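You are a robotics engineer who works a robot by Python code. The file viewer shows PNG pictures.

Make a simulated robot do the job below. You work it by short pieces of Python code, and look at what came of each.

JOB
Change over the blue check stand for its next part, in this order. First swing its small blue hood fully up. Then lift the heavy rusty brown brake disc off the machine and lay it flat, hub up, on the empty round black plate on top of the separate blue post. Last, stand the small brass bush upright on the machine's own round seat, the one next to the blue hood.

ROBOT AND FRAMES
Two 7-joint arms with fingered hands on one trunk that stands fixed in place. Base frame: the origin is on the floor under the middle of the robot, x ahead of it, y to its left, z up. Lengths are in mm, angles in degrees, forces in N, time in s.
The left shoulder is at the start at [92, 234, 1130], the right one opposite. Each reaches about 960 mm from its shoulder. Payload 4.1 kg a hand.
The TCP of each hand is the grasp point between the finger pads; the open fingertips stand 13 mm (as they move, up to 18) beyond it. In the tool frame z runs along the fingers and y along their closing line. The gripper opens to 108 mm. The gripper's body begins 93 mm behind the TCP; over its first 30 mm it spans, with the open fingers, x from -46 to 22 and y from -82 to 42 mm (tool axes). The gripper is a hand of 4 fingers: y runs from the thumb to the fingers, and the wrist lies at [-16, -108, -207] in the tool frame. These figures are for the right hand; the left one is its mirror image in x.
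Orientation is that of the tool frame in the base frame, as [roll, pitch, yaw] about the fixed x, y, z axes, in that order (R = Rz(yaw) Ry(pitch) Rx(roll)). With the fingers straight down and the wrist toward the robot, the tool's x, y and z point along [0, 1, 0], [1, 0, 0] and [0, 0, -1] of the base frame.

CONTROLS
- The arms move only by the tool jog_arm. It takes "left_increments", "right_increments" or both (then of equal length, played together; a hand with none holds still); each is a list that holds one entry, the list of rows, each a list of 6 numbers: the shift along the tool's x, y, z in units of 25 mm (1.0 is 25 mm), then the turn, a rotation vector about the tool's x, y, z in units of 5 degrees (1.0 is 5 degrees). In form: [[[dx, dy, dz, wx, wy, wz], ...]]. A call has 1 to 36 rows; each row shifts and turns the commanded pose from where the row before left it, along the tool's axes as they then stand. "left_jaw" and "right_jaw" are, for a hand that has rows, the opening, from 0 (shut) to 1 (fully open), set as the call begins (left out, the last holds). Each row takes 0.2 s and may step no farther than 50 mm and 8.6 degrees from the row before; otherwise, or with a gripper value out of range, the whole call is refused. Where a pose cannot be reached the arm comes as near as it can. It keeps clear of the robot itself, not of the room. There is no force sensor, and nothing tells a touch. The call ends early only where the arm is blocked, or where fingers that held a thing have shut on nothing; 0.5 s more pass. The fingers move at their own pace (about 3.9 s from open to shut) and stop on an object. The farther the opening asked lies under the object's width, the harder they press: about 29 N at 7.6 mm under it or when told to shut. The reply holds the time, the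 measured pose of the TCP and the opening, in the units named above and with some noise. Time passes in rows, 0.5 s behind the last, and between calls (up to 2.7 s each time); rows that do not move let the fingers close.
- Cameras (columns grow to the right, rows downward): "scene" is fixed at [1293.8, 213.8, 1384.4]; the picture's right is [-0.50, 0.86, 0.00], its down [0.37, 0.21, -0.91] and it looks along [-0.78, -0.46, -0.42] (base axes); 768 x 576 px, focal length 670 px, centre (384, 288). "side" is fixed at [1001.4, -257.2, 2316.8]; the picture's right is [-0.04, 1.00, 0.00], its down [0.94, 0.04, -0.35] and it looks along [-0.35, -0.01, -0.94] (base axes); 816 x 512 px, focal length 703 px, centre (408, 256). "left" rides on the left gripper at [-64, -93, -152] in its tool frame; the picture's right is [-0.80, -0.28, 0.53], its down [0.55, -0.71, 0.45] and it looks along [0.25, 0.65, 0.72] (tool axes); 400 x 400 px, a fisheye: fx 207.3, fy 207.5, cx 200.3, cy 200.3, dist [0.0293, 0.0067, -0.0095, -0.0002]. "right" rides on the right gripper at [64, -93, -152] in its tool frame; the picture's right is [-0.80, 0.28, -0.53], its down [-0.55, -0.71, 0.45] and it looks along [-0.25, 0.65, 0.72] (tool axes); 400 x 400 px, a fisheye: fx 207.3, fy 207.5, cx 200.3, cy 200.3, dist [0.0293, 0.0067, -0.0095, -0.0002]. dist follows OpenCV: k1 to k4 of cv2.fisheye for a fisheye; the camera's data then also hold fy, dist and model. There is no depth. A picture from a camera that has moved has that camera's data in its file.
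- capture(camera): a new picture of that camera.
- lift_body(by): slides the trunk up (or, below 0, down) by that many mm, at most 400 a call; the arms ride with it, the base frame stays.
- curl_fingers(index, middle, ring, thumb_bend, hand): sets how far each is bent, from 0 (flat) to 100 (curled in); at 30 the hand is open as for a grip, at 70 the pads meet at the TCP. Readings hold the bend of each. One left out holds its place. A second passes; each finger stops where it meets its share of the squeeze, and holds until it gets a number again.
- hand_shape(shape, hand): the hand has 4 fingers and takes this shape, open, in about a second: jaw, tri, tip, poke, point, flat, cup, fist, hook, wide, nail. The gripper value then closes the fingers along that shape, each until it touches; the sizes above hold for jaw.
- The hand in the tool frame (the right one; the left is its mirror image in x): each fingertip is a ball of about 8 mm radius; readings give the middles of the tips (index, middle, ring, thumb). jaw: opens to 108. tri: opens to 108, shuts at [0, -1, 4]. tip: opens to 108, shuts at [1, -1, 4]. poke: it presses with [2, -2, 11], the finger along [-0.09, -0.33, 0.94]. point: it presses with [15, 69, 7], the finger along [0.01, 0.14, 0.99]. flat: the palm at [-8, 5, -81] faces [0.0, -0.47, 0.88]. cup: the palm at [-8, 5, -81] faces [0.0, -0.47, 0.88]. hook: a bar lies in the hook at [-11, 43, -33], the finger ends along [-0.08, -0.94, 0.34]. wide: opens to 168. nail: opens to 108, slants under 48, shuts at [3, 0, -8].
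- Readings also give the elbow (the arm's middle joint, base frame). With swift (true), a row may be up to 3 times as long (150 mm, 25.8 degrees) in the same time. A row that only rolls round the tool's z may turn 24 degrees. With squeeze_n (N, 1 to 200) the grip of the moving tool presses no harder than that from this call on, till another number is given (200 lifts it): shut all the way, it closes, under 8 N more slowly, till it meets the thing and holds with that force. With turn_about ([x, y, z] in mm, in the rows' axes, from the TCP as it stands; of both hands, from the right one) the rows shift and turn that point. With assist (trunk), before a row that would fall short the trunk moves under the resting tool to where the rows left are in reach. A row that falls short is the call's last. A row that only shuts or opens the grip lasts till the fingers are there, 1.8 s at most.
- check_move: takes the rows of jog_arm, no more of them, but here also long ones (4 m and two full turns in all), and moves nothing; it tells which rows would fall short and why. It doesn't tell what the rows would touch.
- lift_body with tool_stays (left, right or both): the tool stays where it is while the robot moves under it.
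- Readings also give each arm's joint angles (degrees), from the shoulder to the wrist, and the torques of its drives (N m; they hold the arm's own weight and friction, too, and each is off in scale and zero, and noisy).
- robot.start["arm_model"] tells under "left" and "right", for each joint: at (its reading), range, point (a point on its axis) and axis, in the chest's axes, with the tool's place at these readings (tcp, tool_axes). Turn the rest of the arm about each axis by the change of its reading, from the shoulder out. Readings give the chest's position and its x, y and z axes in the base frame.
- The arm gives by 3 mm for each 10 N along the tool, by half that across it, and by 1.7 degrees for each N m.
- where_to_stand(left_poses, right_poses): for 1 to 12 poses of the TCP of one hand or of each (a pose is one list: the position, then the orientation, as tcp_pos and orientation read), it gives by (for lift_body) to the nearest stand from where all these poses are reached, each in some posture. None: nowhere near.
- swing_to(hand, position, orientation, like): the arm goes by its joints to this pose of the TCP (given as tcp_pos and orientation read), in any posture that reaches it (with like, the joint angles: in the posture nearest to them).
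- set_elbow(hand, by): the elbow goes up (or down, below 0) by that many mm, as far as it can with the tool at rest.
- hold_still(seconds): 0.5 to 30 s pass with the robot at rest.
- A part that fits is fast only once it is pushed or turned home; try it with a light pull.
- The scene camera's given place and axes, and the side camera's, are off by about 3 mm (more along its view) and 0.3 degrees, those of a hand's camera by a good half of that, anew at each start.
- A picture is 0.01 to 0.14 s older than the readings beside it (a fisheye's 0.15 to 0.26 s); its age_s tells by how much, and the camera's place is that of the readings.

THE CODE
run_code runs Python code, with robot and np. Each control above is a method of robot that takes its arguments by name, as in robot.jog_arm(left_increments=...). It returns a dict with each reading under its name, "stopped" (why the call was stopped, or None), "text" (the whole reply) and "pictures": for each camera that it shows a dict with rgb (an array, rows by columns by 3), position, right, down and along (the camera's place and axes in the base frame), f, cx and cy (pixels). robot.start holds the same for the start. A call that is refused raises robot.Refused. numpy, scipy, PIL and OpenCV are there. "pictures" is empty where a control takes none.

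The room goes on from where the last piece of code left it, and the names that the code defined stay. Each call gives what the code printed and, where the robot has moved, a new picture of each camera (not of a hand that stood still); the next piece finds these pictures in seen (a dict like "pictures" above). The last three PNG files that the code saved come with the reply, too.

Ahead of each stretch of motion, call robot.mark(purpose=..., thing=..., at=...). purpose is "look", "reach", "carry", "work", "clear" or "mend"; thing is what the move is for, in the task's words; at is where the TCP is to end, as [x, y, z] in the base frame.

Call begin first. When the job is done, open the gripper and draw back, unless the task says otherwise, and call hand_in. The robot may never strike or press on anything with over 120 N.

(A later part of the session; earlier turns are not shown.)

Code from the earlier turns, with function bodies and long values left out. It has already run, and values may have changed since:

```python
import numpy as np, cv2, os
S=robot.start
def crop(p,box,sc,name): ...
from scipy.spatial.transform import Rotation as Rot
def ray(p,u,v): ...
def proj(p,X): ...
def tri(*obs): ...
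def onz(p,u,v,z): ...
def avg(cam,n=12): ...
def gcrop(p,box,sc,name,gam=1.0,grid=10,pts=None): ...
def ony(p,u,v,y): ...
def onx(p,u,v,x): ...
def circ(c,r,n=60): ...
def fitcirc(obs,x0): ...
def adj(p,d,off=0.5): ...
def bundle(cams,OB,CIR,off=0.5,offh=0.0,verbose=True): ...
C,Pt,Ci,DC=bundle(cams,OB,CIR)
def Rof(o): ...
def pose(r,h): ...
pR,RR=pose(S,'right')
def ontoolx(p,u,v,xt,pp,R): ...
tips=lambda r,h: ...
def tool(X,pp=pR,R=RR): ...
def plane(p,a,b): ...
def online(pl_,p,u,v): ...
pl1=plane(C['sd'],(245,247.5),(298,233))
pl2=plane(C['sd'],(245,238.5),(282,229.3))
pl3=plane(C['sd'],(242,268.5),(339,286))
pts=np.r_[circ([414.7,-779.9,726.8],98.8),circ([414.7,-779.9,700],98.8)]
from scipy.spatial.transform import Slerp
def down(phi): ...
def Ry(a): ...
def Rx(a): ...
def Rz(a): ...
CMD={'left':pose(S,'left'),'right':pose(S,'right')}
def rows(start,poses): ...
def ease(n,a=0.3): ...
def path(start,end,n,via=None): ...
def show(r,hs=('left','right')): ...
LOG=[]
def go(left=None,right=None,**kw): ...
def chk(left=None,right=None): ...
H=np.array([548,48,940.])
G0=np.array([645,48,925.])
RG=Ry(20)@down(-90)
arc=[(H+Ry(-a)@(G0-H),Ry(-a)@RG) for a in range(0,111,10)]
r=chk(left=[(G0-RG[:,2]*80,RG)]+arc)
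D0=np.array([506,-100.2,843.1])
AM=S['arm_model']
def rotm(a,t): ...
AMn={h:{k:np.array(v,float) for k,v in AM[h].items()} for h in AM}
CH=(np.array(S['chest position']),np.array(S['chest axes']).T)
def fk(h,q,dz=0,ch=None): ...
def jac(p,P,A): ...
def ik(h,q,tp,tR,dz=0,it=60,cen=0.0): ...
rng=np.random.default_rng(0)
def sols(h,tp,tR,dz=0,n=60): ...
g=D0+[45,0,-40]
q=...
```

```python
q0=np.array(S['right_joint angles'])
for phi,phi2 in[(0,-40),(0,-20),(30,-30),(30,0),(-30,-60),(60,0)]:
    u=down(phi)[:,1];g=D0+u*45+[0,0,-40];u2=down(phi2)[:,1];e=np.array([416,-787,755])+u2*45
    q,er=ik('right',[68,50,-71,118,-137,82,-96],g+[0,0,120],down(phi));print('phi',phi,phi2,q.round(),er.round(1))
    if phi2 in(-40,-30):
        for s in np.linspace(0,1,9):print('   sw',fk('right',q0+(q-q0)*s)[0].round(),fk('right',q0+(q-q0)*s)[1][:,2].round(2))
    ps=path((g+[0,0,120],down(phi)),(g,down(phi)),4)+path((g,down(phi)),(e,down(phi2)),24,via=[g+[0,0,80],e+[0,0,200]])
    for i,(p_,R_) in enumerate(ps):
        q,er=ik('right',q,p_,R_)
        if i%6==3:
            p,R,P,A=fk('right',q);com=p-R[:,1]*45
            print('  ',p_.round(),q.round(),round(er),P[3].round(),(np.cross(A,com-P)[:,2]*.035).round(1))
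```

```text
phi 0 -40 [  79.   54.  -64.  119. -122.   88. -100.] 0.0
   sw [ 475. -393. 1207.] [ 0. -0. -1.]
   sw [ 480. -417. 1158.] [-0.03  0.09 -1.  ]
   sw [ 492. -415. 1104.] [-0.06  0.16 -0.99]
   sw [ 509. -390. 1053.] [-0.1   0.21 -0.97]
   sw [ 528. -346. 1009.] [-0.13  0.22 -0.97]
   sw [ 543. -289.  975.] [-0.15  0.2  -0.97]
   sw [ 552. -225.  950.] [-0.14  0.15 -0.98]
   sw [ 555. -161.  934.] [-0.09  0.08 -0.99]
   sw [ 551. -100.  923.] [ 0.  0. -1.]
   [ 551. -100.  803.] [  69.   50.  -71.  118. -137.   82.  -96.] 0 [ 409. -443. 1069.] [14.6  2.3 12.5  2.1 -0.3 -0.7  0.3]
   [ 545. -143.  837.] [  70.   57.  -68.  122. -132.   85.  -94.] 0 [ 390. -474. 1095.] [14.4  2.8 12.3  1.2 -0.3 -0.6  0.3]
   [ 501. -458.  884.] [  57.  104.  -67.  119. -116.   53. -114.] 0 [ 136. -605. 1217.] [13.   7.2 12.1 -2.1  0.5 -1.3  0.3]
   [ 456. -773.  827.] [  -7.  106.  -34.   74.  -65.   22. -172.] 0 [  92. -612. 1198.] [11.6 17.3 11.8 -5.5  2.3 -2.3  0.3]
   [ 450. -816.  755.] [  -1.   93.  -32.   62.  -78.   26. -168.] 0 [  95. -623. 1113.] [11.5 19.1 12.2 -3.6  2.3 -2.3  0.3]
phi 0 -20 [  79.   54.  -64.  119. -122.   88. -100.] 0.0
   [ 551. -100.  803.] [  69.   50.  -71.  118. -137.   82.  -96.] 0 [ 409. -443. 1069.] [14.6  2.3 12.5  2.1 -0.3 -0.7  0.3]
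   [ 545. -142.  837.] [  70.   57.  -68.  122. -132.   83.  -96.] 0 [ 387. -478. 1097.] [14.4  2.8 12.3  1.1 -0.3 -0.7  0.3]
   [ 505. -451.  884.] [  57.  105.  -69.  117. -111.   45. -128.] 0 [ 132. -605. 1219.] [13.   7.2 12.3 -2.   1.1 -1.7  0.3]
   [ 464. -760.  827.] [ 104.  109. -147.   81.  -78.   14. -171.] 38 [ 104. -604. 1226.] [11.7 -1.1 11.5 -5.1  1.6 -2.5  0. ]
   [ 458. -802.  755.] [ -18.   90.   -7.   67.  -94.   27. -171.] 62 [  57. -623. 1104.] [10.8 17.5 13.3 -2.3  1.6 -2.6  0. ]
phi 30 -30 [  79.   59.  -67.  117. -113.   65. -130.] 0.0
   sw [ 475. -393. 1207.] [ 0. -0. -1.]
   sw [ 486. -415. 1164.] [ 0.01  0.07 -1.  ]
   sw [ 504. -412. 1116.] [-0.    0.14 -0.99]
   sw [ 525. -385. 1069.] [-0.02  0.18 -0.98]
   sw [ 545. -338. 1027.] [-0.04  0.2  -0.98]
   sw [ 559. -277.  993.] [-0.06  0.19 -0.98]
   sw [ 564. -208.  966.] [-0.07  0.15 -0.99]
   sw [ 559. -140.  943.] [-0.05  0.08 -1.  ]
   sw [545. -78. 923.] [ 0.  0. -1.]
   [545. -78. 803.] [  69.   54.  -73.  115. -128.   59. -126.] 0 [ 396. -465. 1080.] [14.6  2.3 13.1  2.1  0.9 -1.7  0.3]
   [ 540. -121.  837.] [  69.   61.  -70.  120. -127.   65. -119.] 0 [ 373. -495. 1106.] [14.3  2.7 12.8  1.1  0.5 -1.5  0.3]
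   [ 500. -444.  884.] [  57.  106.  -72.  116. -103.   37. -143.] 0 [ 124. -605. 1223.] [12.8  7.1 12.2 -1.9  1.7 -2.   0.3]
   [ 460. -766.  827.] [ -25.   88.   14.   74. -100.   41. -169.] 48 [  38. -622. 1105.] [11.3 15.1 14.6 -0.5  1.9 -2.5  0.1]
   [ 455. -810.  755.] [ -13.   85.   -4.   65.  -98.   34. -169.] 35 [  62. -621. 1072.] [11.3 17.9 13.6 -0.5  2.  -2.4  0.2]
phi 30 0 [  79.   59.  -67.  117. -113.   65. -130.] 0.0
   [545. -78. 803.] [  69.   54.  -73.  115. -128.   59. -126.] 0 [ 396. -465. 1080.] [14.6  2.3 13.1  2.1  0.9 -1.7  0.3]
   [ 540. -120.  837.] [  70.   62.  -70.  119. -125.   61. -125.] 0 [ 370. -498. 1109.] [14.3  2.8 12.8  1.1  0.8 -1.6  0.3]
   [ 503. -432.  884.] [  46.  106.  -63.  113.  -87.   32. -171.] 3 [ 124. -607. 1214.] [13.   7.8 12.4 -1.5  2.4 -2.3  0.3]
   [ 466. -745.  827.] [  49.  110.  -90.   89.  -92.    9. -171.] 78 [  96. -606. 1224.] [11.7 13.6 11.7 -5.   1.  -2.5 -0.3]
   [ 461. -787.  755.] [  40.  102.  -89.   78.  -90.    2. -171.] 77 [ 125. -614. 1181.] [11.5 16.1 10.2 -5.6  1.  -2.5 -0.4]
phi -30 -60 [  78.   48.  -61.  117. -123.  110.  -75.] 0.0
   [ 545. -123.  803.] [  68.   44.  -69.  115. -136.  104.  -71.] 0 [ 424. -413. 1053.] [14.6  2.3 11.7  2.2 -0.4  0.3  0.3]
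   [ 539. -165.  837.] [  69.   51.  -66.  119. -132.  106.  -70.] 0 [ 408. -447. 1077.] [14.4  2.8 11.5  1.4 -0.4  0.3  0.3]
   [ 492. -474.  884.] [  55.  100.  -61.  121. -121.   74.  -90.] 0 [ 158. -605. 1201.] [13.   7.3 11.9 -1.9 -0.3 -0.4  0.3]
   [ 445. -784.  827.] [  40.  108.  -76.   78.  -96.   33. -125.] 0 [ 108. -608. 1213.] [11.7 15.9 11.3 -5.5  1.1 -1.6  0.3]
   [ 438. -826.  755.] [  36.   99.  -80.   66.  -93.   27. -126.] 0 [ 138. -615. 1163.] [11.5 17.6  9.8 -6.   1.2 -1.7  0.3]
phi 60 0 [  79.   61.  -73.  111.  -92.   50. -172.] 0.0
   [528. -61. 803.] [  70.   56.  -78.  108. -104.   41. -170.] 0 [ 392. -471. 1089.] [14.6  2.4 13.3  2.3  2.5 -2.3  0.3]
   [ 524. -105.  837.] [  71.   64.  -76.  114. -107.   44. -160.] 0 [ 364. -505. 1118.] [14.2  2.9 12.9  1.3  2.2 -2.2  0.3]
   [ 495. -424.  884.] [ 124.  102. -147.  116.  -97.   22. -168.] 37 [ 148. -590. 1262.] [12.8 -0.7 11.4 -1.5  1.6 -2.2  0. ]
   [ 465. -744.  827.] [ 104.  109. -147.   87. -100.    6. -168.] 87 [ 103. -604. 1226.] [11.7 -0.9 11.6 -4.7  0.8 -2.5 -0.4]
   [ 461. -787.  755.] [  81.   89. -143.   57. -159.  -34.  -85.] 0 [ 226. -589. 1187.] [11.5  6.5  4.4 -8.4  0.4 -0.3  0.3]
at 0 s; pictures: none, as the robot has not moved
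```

```python
def path2(start,end,n,via=None,nr=None):
    ps=path(start,end,n,via);nr=nr or n;sl=Slerp([0,1],Rot.from_matrix([start[1],end[1]]))
    s=np.r_[np.clip(ease(nr,.25),0,1),np.ones(n-nr)]
    return [(p,sl(t).as_matrix()) for (p,_),t in zip(ps,s)]
G0=np.array([630,48,929.]);RG=Ry(15)@down(-90)
app=path2(CMD['left'],(G0,RG),21,via=[G0-RG[:,2]*200,G0-RG[:,2]*90],nr=15)
print(np.abs(np.array(rows(CMD['left'],app))).max(0))
q=np.array(S['left_joint angles'])
arc=[(H+Ry(-a)@(G0-H),Ry(-a)@RG) for a in range(10,111,10)]
for p_,R_ in app+arc:
    q,e=ik('left',q,p_,R_);print(p_.round(),q.round(),round(e),fk('left',q)[2][3].round())
r=robot.check_move(left_increments=[rows(CMD['left'],app+arc)]);print(r['text'])
```

```text
[0.55268818 0.46648204 0.78907019 0.20786261 0.20749531 1.58957257]
[ 648.  184. 1200.] [  84.   52.  -34.  107.   70. -111.   60.] 0 [ 418.  430. 1180.]
[ 649.  178. 1196.] [  83.   51.  -34.  107.   70. -109.   58.] 0 [ 420.  428. 1176.]
[ 652.  167. 1190.] [  82.   50.  -33.  106.   72. -107.   54.] 0 [ 422.  426. 1170.]
[ 655.  154. 1180.] [  81.   49.  -32.  105.   74. -103.   48.] 0 [ 425.  422. 1161.]
[ 658.  138. 1168.] [  80.   48.  -31.  103.   77. -100.   41.] 0 [ 430.  416. 1150.]
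[ 661.  120. 1153.] [ 79.  46. -31. 101.  80. -98.  34.] 0 [ 435.  407. 1139.]
[ 663.  104. 1134.] [ 78.  44. -30.  98.  82. -96.  27.] 0 [ 440.  397. 1126.]
[ 663.   90. 1116.] [ 76.  41. -30.  96.  85. -94.  19.] 0 [ 444.  388. 1114.]
[ 663.   78. 1097.] [ 75.  39. -30.  93.  89. -94.  11.] 0 [ 447.  378. 1103.]
[ 661.   69. 1078.] [ 75.  37. -30.  90.  92. -94.   3.] 0 [ 450.  368. 1093.]
[ 659.   62. 1058.] [ 74.  35. -30.  86.  95. -95.  -5.] 0 [ 453.  357. 1084.]
[ 656.   57. 1039.] [ 73.  33. -30.  83.  98. -97. -13.] 0 [ 456.  346. 1075.]
[ 652.   53. 1020.] [ 72.  32. -30.  81.  99. -98. -19.] 0 [ 456.  338. 1066.]
[ 648.   50. 1001.] [ 71.  31. -30.  80. 100. -98. -22.] 0 [ 455.  335. 1055.]
[644.  49. 981.] [ 69.  31. -31.  81. 100. -98. -23.] 0 [ 452.  337. 1042.]
[640.  48. 965.] [ 68.  31. -31.  83.  99. -97. -23.] 0 [ 449.  340. 1031.]
[636.  48. 952.] [ 66.  31. -32.  84.  98. -96. -23.] 0 [ 445.  343. 1022.]
[633.  48. 942.] [ 65.  31. -32.  85.  98. -95. -24.] 0 [ 442.  345. 1015.]
[632.  48. 935.] [ 64.  31. -32.  86.  97. -95. -24.] 0 [ 441.  346. 1010.]
[630.  48. 930.] [ 64.  31. -32.  86.  97. -95. -24.] 0 [ 439.  347. 1007.]
[630.  48. 929.] [ 64.  31. -33.  86.  97. -95. -24.] 0 [ 439.  347. 1006.]
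[631.  48. 943.] [ 62.  33. -32.  95.  91. -91. -23.] 0 [ 432.  365. 1005.]
[629.  48. 958.] [ 61.  35. -33. 104.  85. -87. -23.] 0 [ 425.  382. 1002.]
[625.  48. 971.] [ 59.  37. -33. 113.  78. -84. -22.] 0 [416. 396. 998.]
[618.  48. 984.] [ 57.  39. -34. 121.  69. -81. -21.] 0 [407. 409. 991.]
[609.  48. 996.] [ 55.  40. -35. 128.  59. -79. -20.] 0 [397. 419. 981.]
[ 599.   48. 1006.] [ 52.  41. -37. 134.  47. -77. -21.] 0 [386. 425. 966.]
[ 586.   48. 1013.] [ 49.  40. -40. 140.  34. -76. -22.] 0 [373. 429. 946.]
[ 573.   48. 1019.] [ 38.  26. -33. 143.  21. -83. -39.] 0 [338. 360. 854.]
[ 559.   48. 1022.] [  24.  -23.   -7.  143.    2.  -99. -109.] 9 [224.  75. 796.]
[ 545.   48. 1023.] [ 45.  49. -65. 144. -17. -61. -11.] 0 [337. 474. 948.]
[ 530.   48. 1021.] [ 39.  47. -66. 141. -33. -56. -13.] 0 [311. 473. 913.]
every row is in reach
left fingertips at the last pose, as now bent (base frame): [[534.0, -12.0, 1013.0], [532.0, -13.0, 1032.0], [526.0, -13.0, 1049.0], [530.0, 110.0, 1029.0]]
at 0 s; pictures: scene, side
```

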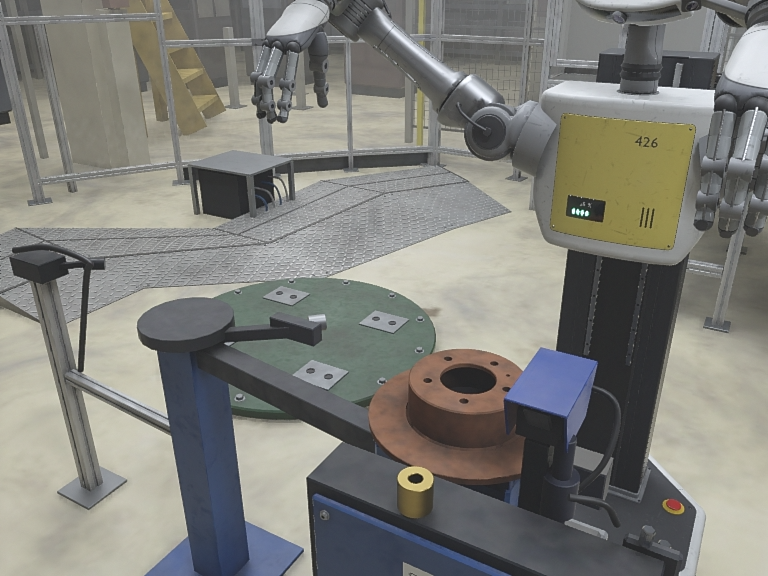

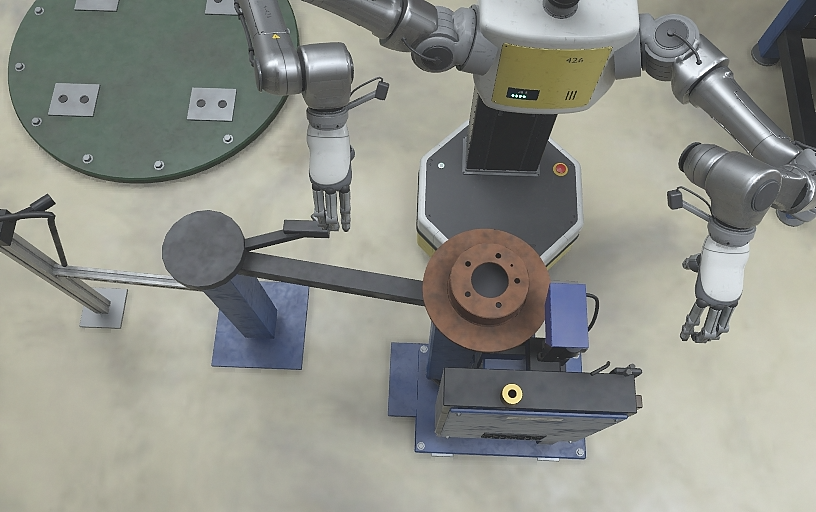

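```python
G0=np.array([630,48,931.]);RG=Ry(28)@down(-90)
app=path2(CMD['left'],(G0,RG),21,via=[G0+[35,0,190],G0+[20,0,85]],nr=16)
arc=[(H+Ry(-a)@(G0-H),Ry(-a)@RG) for a in range(10,111,10)]
r=robot.check_move(left_increments=[rows(CMD['left'],app+arc)]);print(r['text'])
assert 'every row' in r['text']
robot.mark(purpose='reach',thing='small blue hood',at=G0.tolist())
r=go(left=app,left_jaw=0.86)
print(tips(r,'left').round(1))
```

```text
every row is in reach
left fingertips at the last pose, as now bent (base frame): [[530.0, -11.0, 1011.0], [532.0, -12.0, 1030.0], [531.0, -12.0, 1048.0], [530.0, 111.0, 1027.0]]
t 5.4 stopped None chest [5.0, -1.4, 1109.8]
left {'tcp_pos': [629.0, 48.5, 932.4], 'orientation': [-179.7, 28.0, -0.1], 'gripper_width': 94.3, 'shape': 'jaw', 'bend': [36.0, 36.0, 35.0, 34.0], 'fingertips': [[-7.2, 54.3, 4.3], [10.1, 53.8, 4.6], [27.9, 55.1, -0.2], [5.9, -53.6, 3.4]], 'joint angles': [67.9, 29.4, -35.3, 73.8, 107.0, -99.0, -23.2], 'joint torques': [19.46, 5.99, 6.16, 3.14, 0.24, 0.57, -0.17], 'elbow': [446.9, 332.0, 1030.6]}
[[620.4  -5.8 931.7]
 [635.5  -5.3 923.3]
 [653.5  -6.6 919.2]
 [632.8 102.1 926.9]]
at 5 s; pictures: scene, left, side
```

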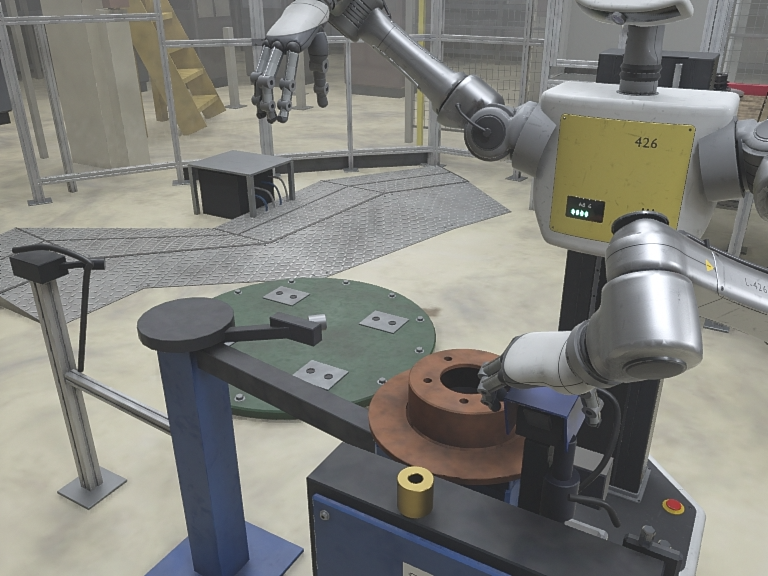

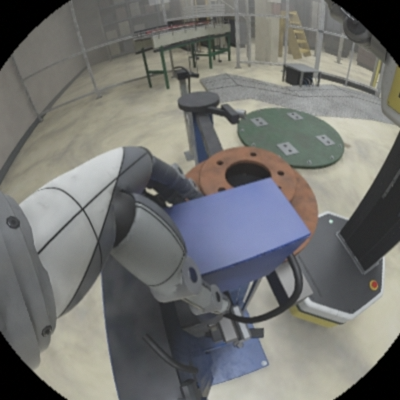

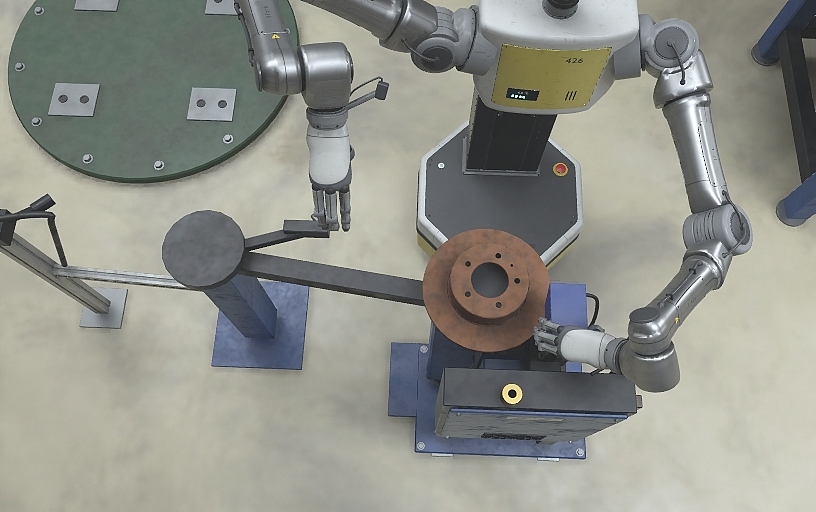

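```python
def cam(c,n=6):
    p=avg(c,n)
    if c=='scene':return adj(p,DC['sc'])
    if c=='side':return adj(p,DC['sd'])
    return p
L1=cam('left');s1=cam('scene')
HC=np.array([Pt[k] for k in 'ABCD']+[[566,84,880],[650,84,880],[566,12,880],[651,12,880]])
gcrop(L1,(140,130,340,350),5.5,'a.png',0.7,pts=HC)
gcrop(s1,(460,330,630,470),6.5,'b.png',0.6,pts=np.r_[HC,tips(r,'left')])
```

```text
at 5 s; pictures: a.png, b.png
```

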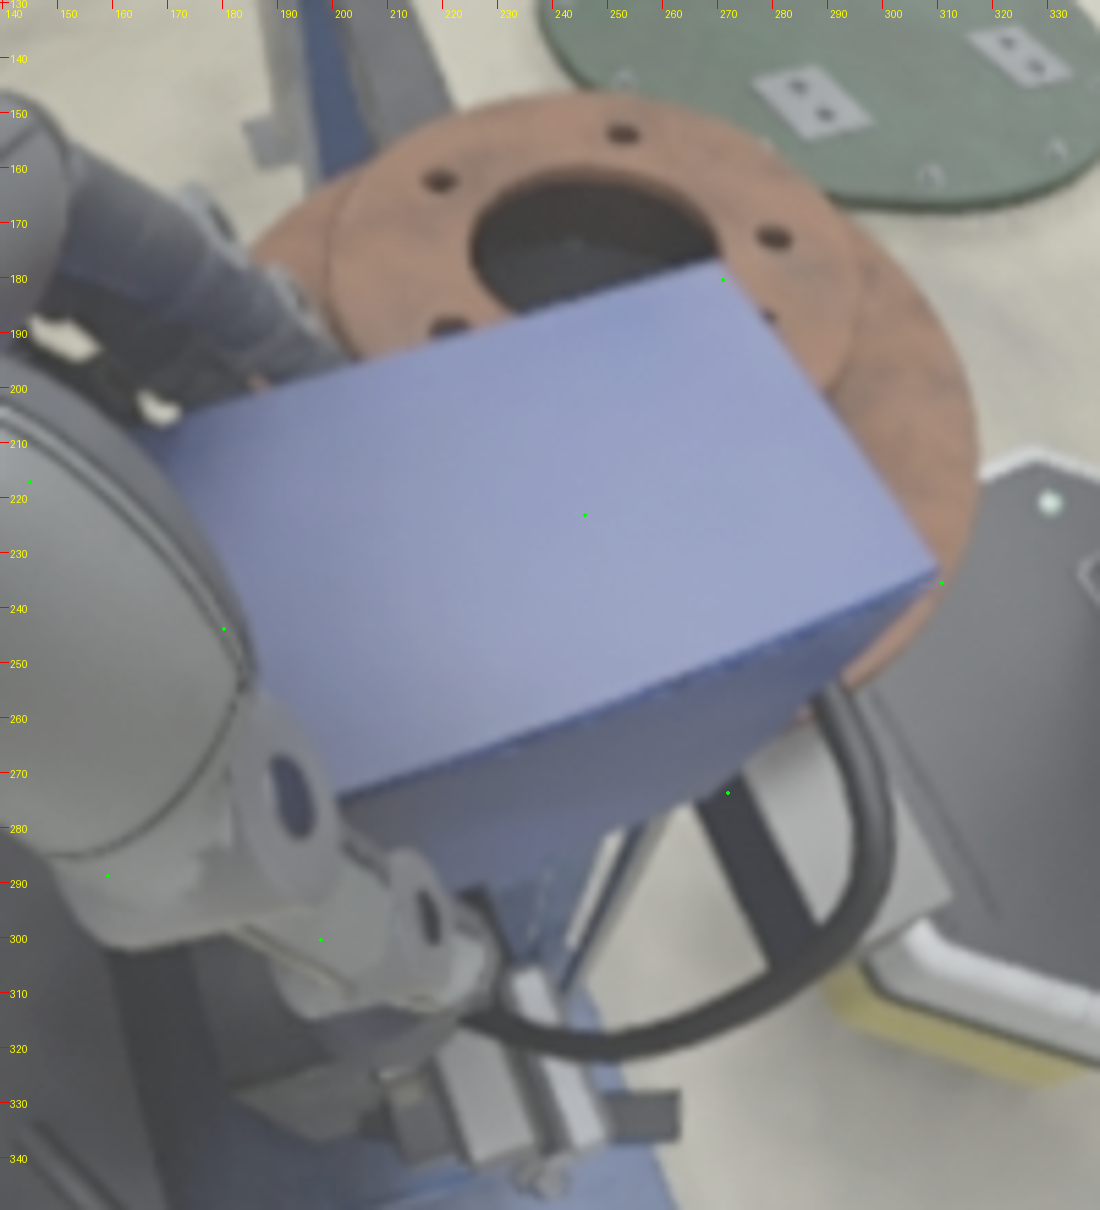

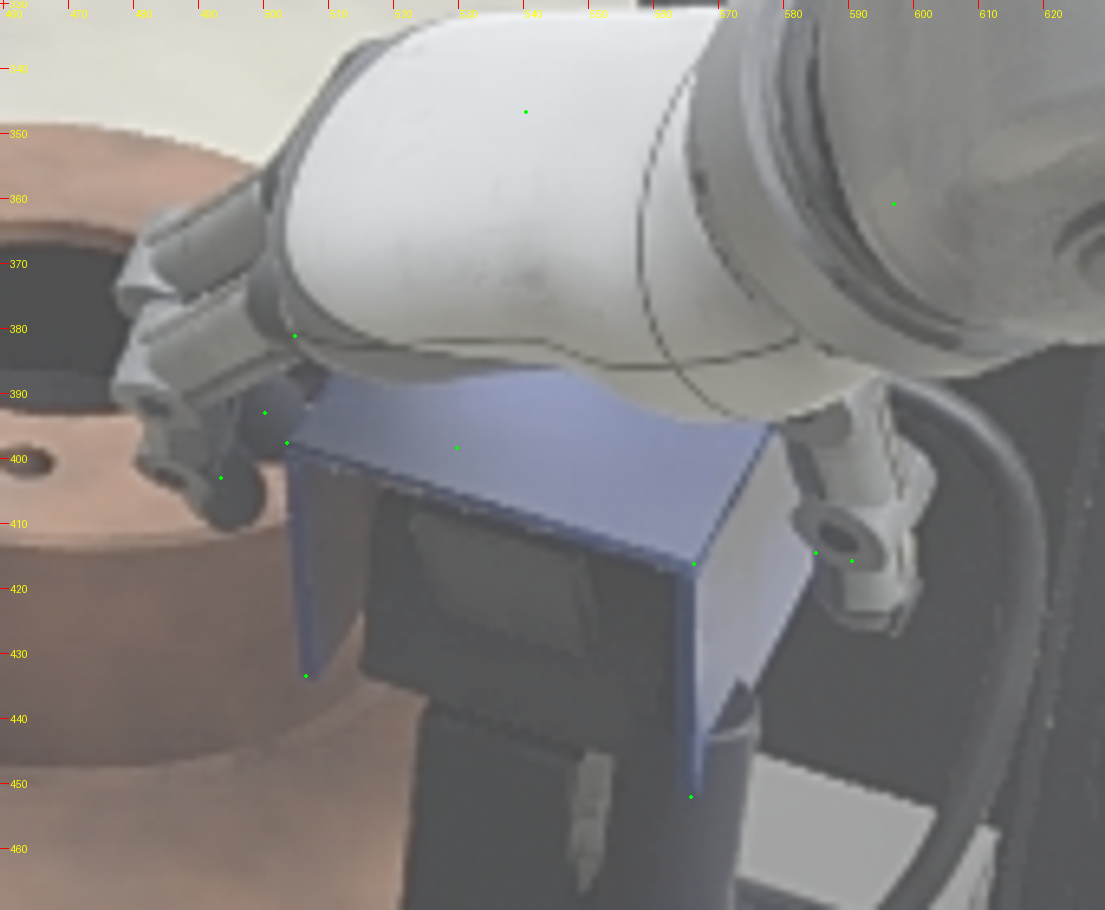

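```python
H=np.array([550,48,940.])
def arcp(a0,a1,n,H,ref):  # ref: pose at angle a0
    return [(H+Ry(-(a1-a0)*s)@(ref[0]-H),Ry(-(a1-a0)*s)@ref[1]) for s in ease(n)]
r=go(left=[CMD['left']],left_jaw=0.0,squeeze_n=12)
L2=cam('left');s2=cam('scene');d2=cam('side')
ar=arcp(0,12,4,H,CMD['left'])
robot.mark(purpose='work',thing='small blue hood',at=ar[-1][0].round().tolist())
r=go(left=ar)
print(CMD['left'][0])
L3=cam('left');s3=cam('scene');d3=cam('side')
hood=lambda a,H:(HC-H)@Ry(-a).T+H
gcrop(L3,(140,130,340,350),5.5,'a.png',0.7,pts=hood(12,H))
gcrop(s3,(460,330,630,470),6.5,'b.png',0.6,pts=hood(12,H))
gcrop(d3,(515,265,625,385),9,'c.png',0.6,pts=hood(12,H))
```

```text
t 7.3 stopped None chest [5.2, -1.9, 1109.9]
left {'tcp_pos': [629.5, 47.8, 931.0], 'orientation': [-179.8, 28.0, -0.1], 'gripper_width': 68.1, 'shape': 'jaw', 'bend': [44.0, 44.0, 44.0, 45.0], 'fingertips': [[-8.9, 41.9, 3.5], [9.3, 42.3, 3.6], [28.1, 43.1, 0.6], [4.3, -41.9, 2.9]], 'joint angles': [67.9, 29.4, -35.3, 73.8, 106.9, -99.0, -23.2], 'joint torques': [19.32, 7.29, 6.12, 2.95, 0.1, -0.2, -0.18], 'elbow': [447.7, 331.4, 1029.3]}
t 8.6 stopped None chest [5.9, -1.9, 1111.0]
left {'tcp_pos': [628.7, 48.4, 944.0], 'orientation': [-179.8, 16.3, -0.1], 'gripper_width': 68.3, 'shape': 'jaw', 'bend': [44.0, 44.0, 44.0, 45.0], 'fingertips': [[-8.5, 42.0, 4.0], [9.8, 43.1, 4.7], [28.1, 43.1, 0.6], [4.3, -41.9, 2.9]], 'joint angles': [66.0, 33.0, -34.8, 86.3, 101.1, -93.6, -22.4], 'joint torques': [21.72, 9.45, 9.85, 3.18, 0.14, 0.55, -0.08], 'elbow': [438.5, 356.6, 1028.8]}
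[630.12301328  48.         947.82960686]
at 9 s; pictures: scene, left, side, a.png, b.png, c.png
```

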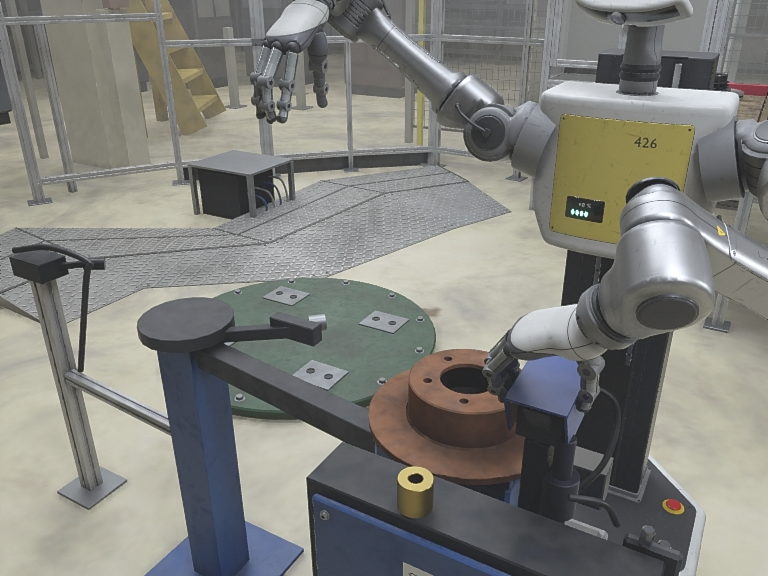

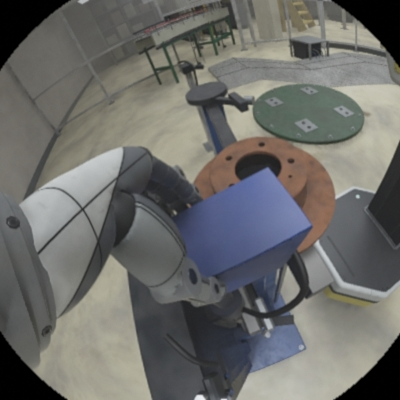

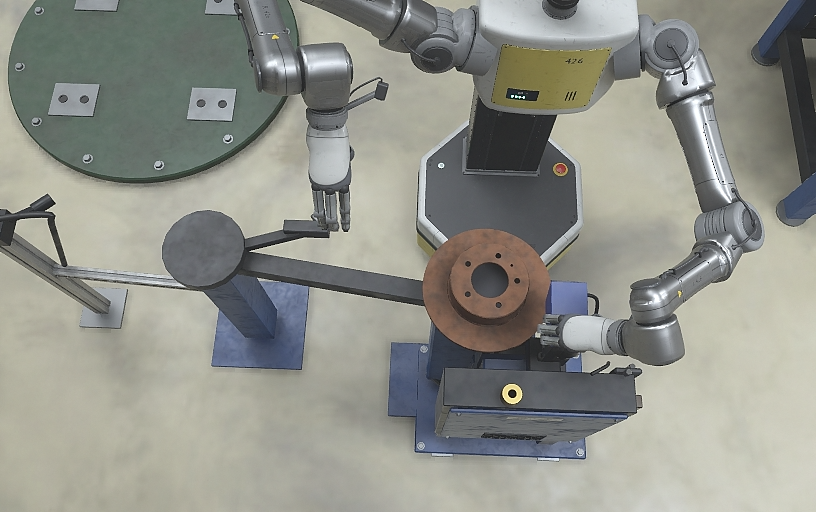

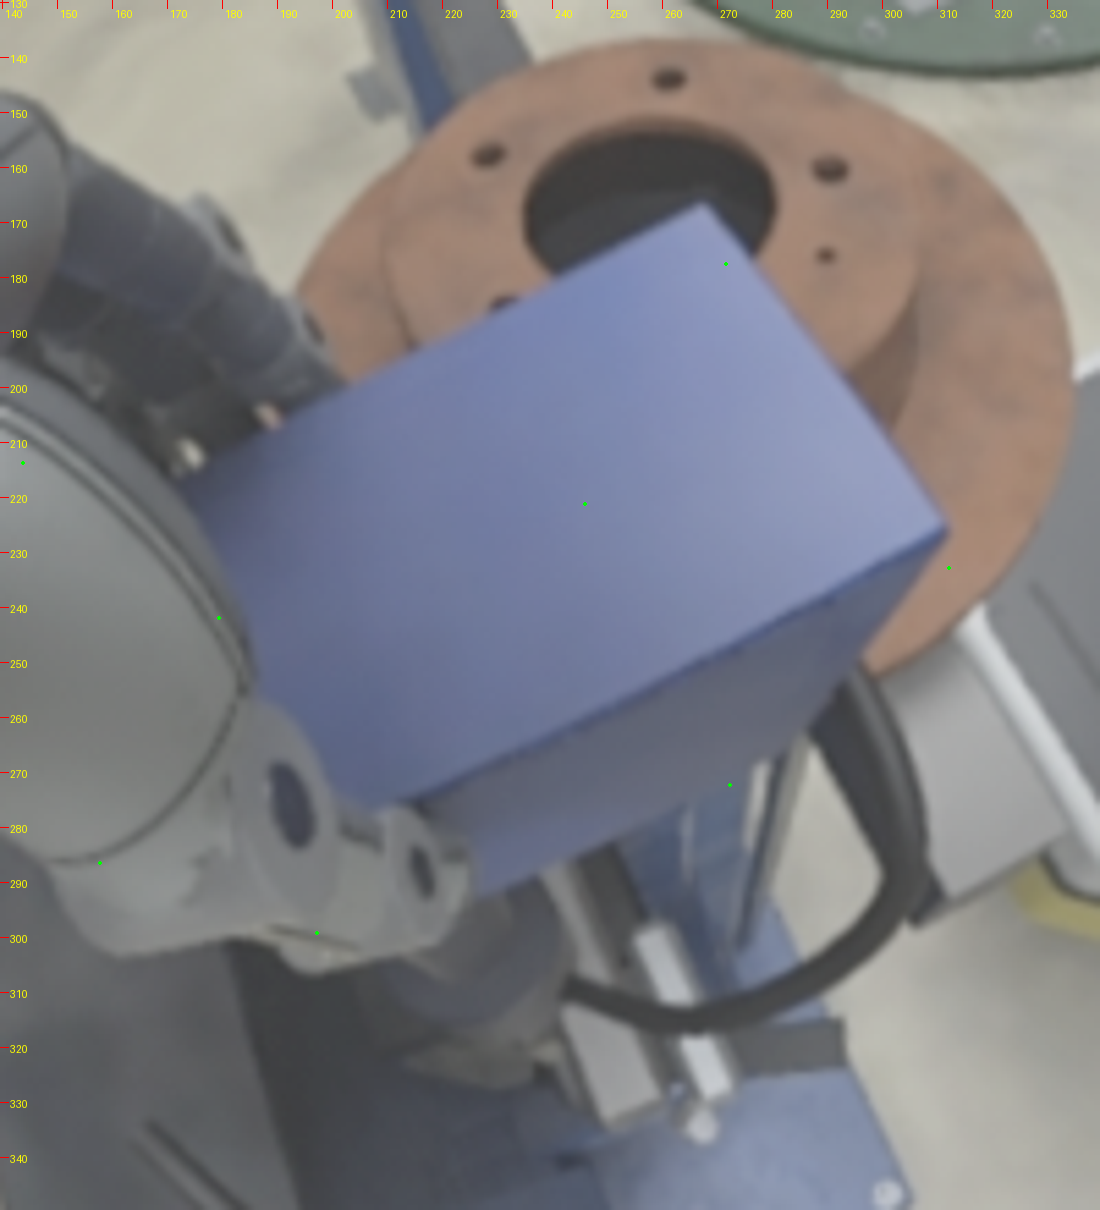

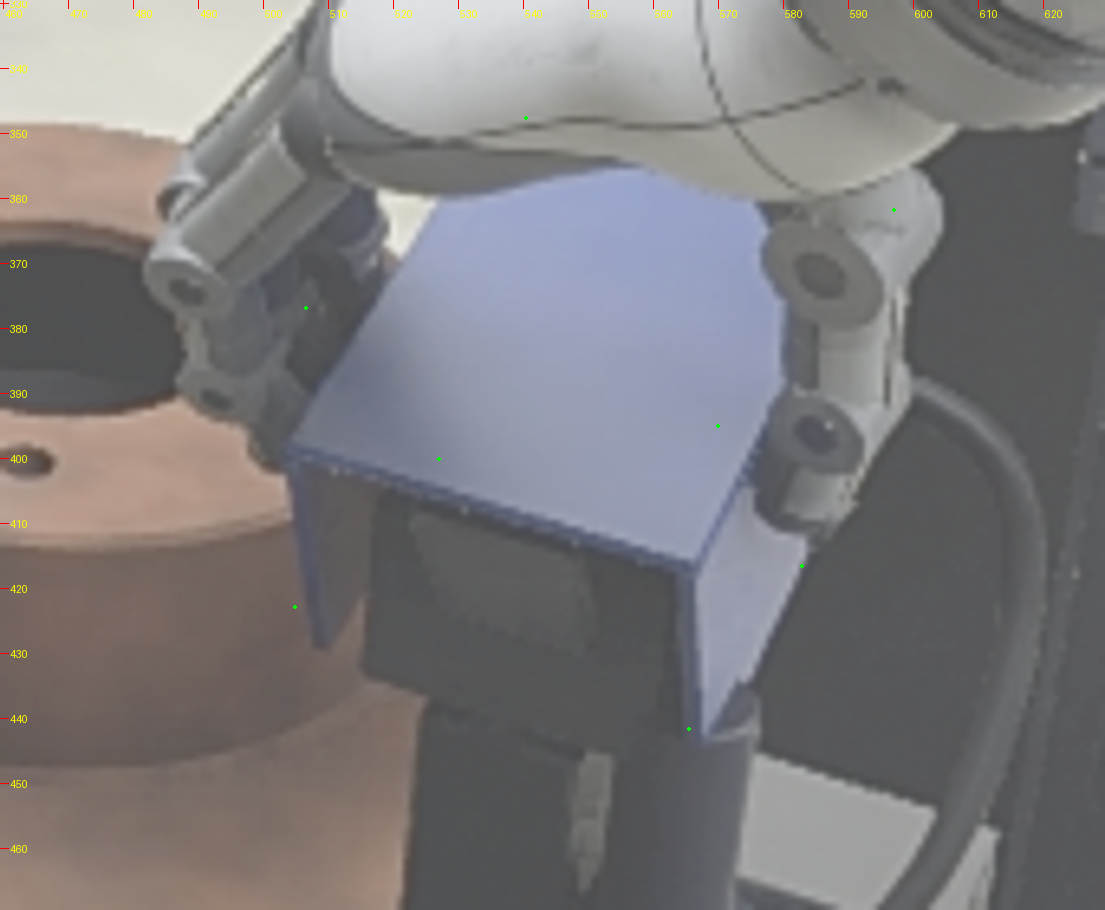

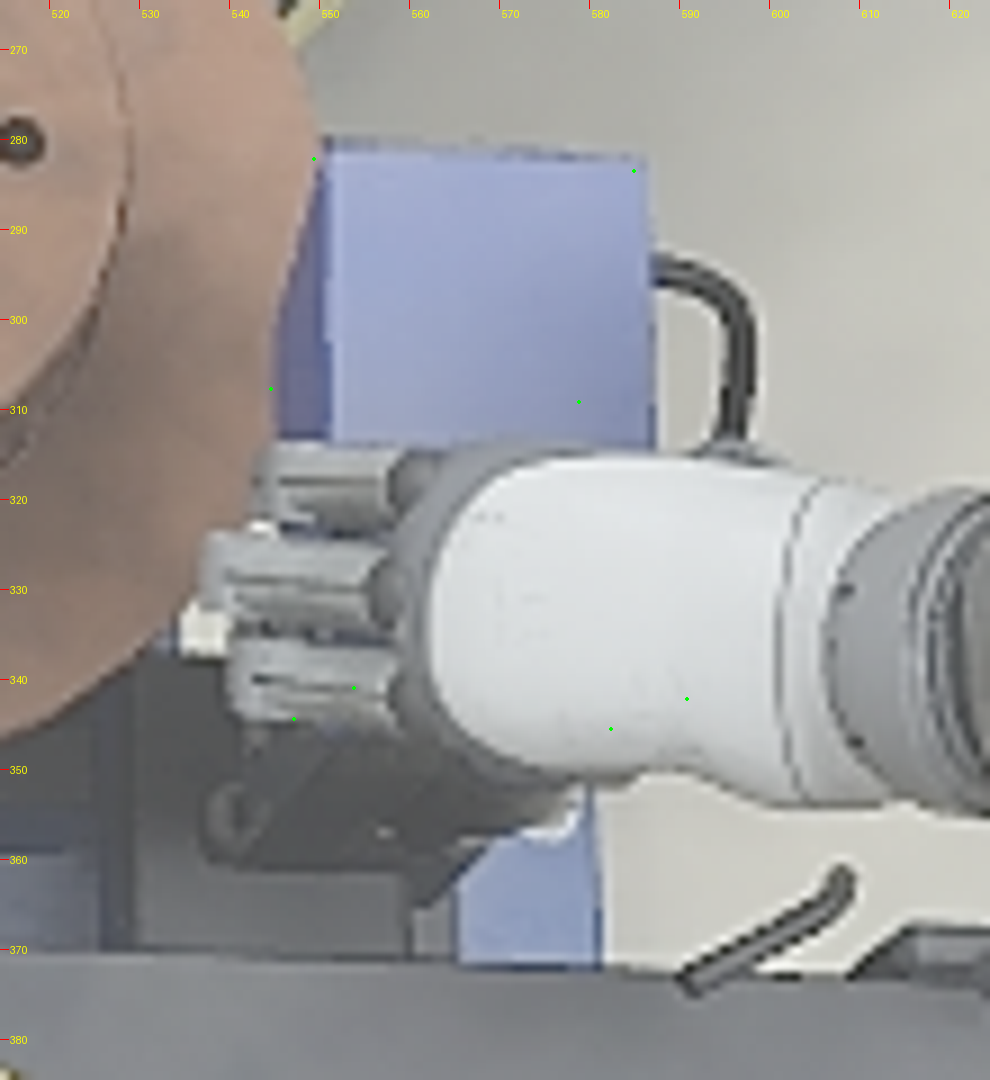

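```python
print(tri((L3,267.5,166.3),(d3,551,280.5)),tri((L3,312,224.7),(d3,586.3,282)))
print(ony(L3,267.5,166.3,12),ony(L3,312,224.7,84),ony(L1,270.3,176.3,12),ony(L1,310.2,232.5,84),ony(s3,509,429.5,12),ony(s1,507,434,12))
robot.mark(purpose='mend',thing='small blue hood',at=[580,48,921])
r=go(left=[CMD['left']],left_jaw=0.84)
L4=cam('left');s4=cam('scene');d4=cam('side')
H=np.array([672,48,943.5])
hood=lambda a,H:(HC-H)@Ry(a).T+H
gcrop(L4,(140,130,340,350),5.5,'a.png',0.7,pts=hood(6,H))
gcrop(s4,(460,330,630,470),6.5,'b.png',0.6,pts=hood(6,H))
plc=tri((C['sc'],594,386.5),(C['sd'],586,294.3));print(plc,tri((C['sc'],606,392),(C['sd'],594,297)),tri((C['sc'],618,414),(C['sd'],596.5,306)))
```

```text
(array([543.9,  11.6, 961.8]), [0.6, 0.6]) (array([542.7,  83.6, 958.8]), [0.3, 0.3])
[544.76257887  12.         962.13645167] [543.48085637  84.         959.95061493] [543.84950975  12.         951.92139527] [544.3944559   84.         951.77678689] [642.94877634  12.         880.63112513] [649.27974739  12.         878.10830977]
t 9.9 stopped None chest [4.4, -1.6, 1110.3]
left {'tcp_pos': [628.6, 49.7, 949.2], 'orientation': [-179.9, 16.3, -0.1], 'gripper_width': 92.6, 'shape': 'jaw', 'bend': [36.0, 36.0, 37.0, 36.0], 'fingertips': [[-8.3, 52.8, 5.0], [9.2, 52.8, 3.5], [27.7, 53.5, 0.6], [5.8, -52.9, 3.2]], 'joint angles': [66.4, 33.0, -34.6, 86.0, 101.3, -93.7, -22.5], 'joint torques': [18.47, 6.23, 6.37, 3.02, 0.03, 0.63, -0.19], 'elbow': [441.8, 353.9, 1028.7]}
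(array([556.7,  90. , 919.1]), [2.0, 2.0]) (array([562. , 106. , 919.4]), [2.2, 2.2]) (array([572.4, 120.8, 897.4]), [2.7, 2.7])
at 10 s; pictures: scene, left, side, a.png, b.png
```

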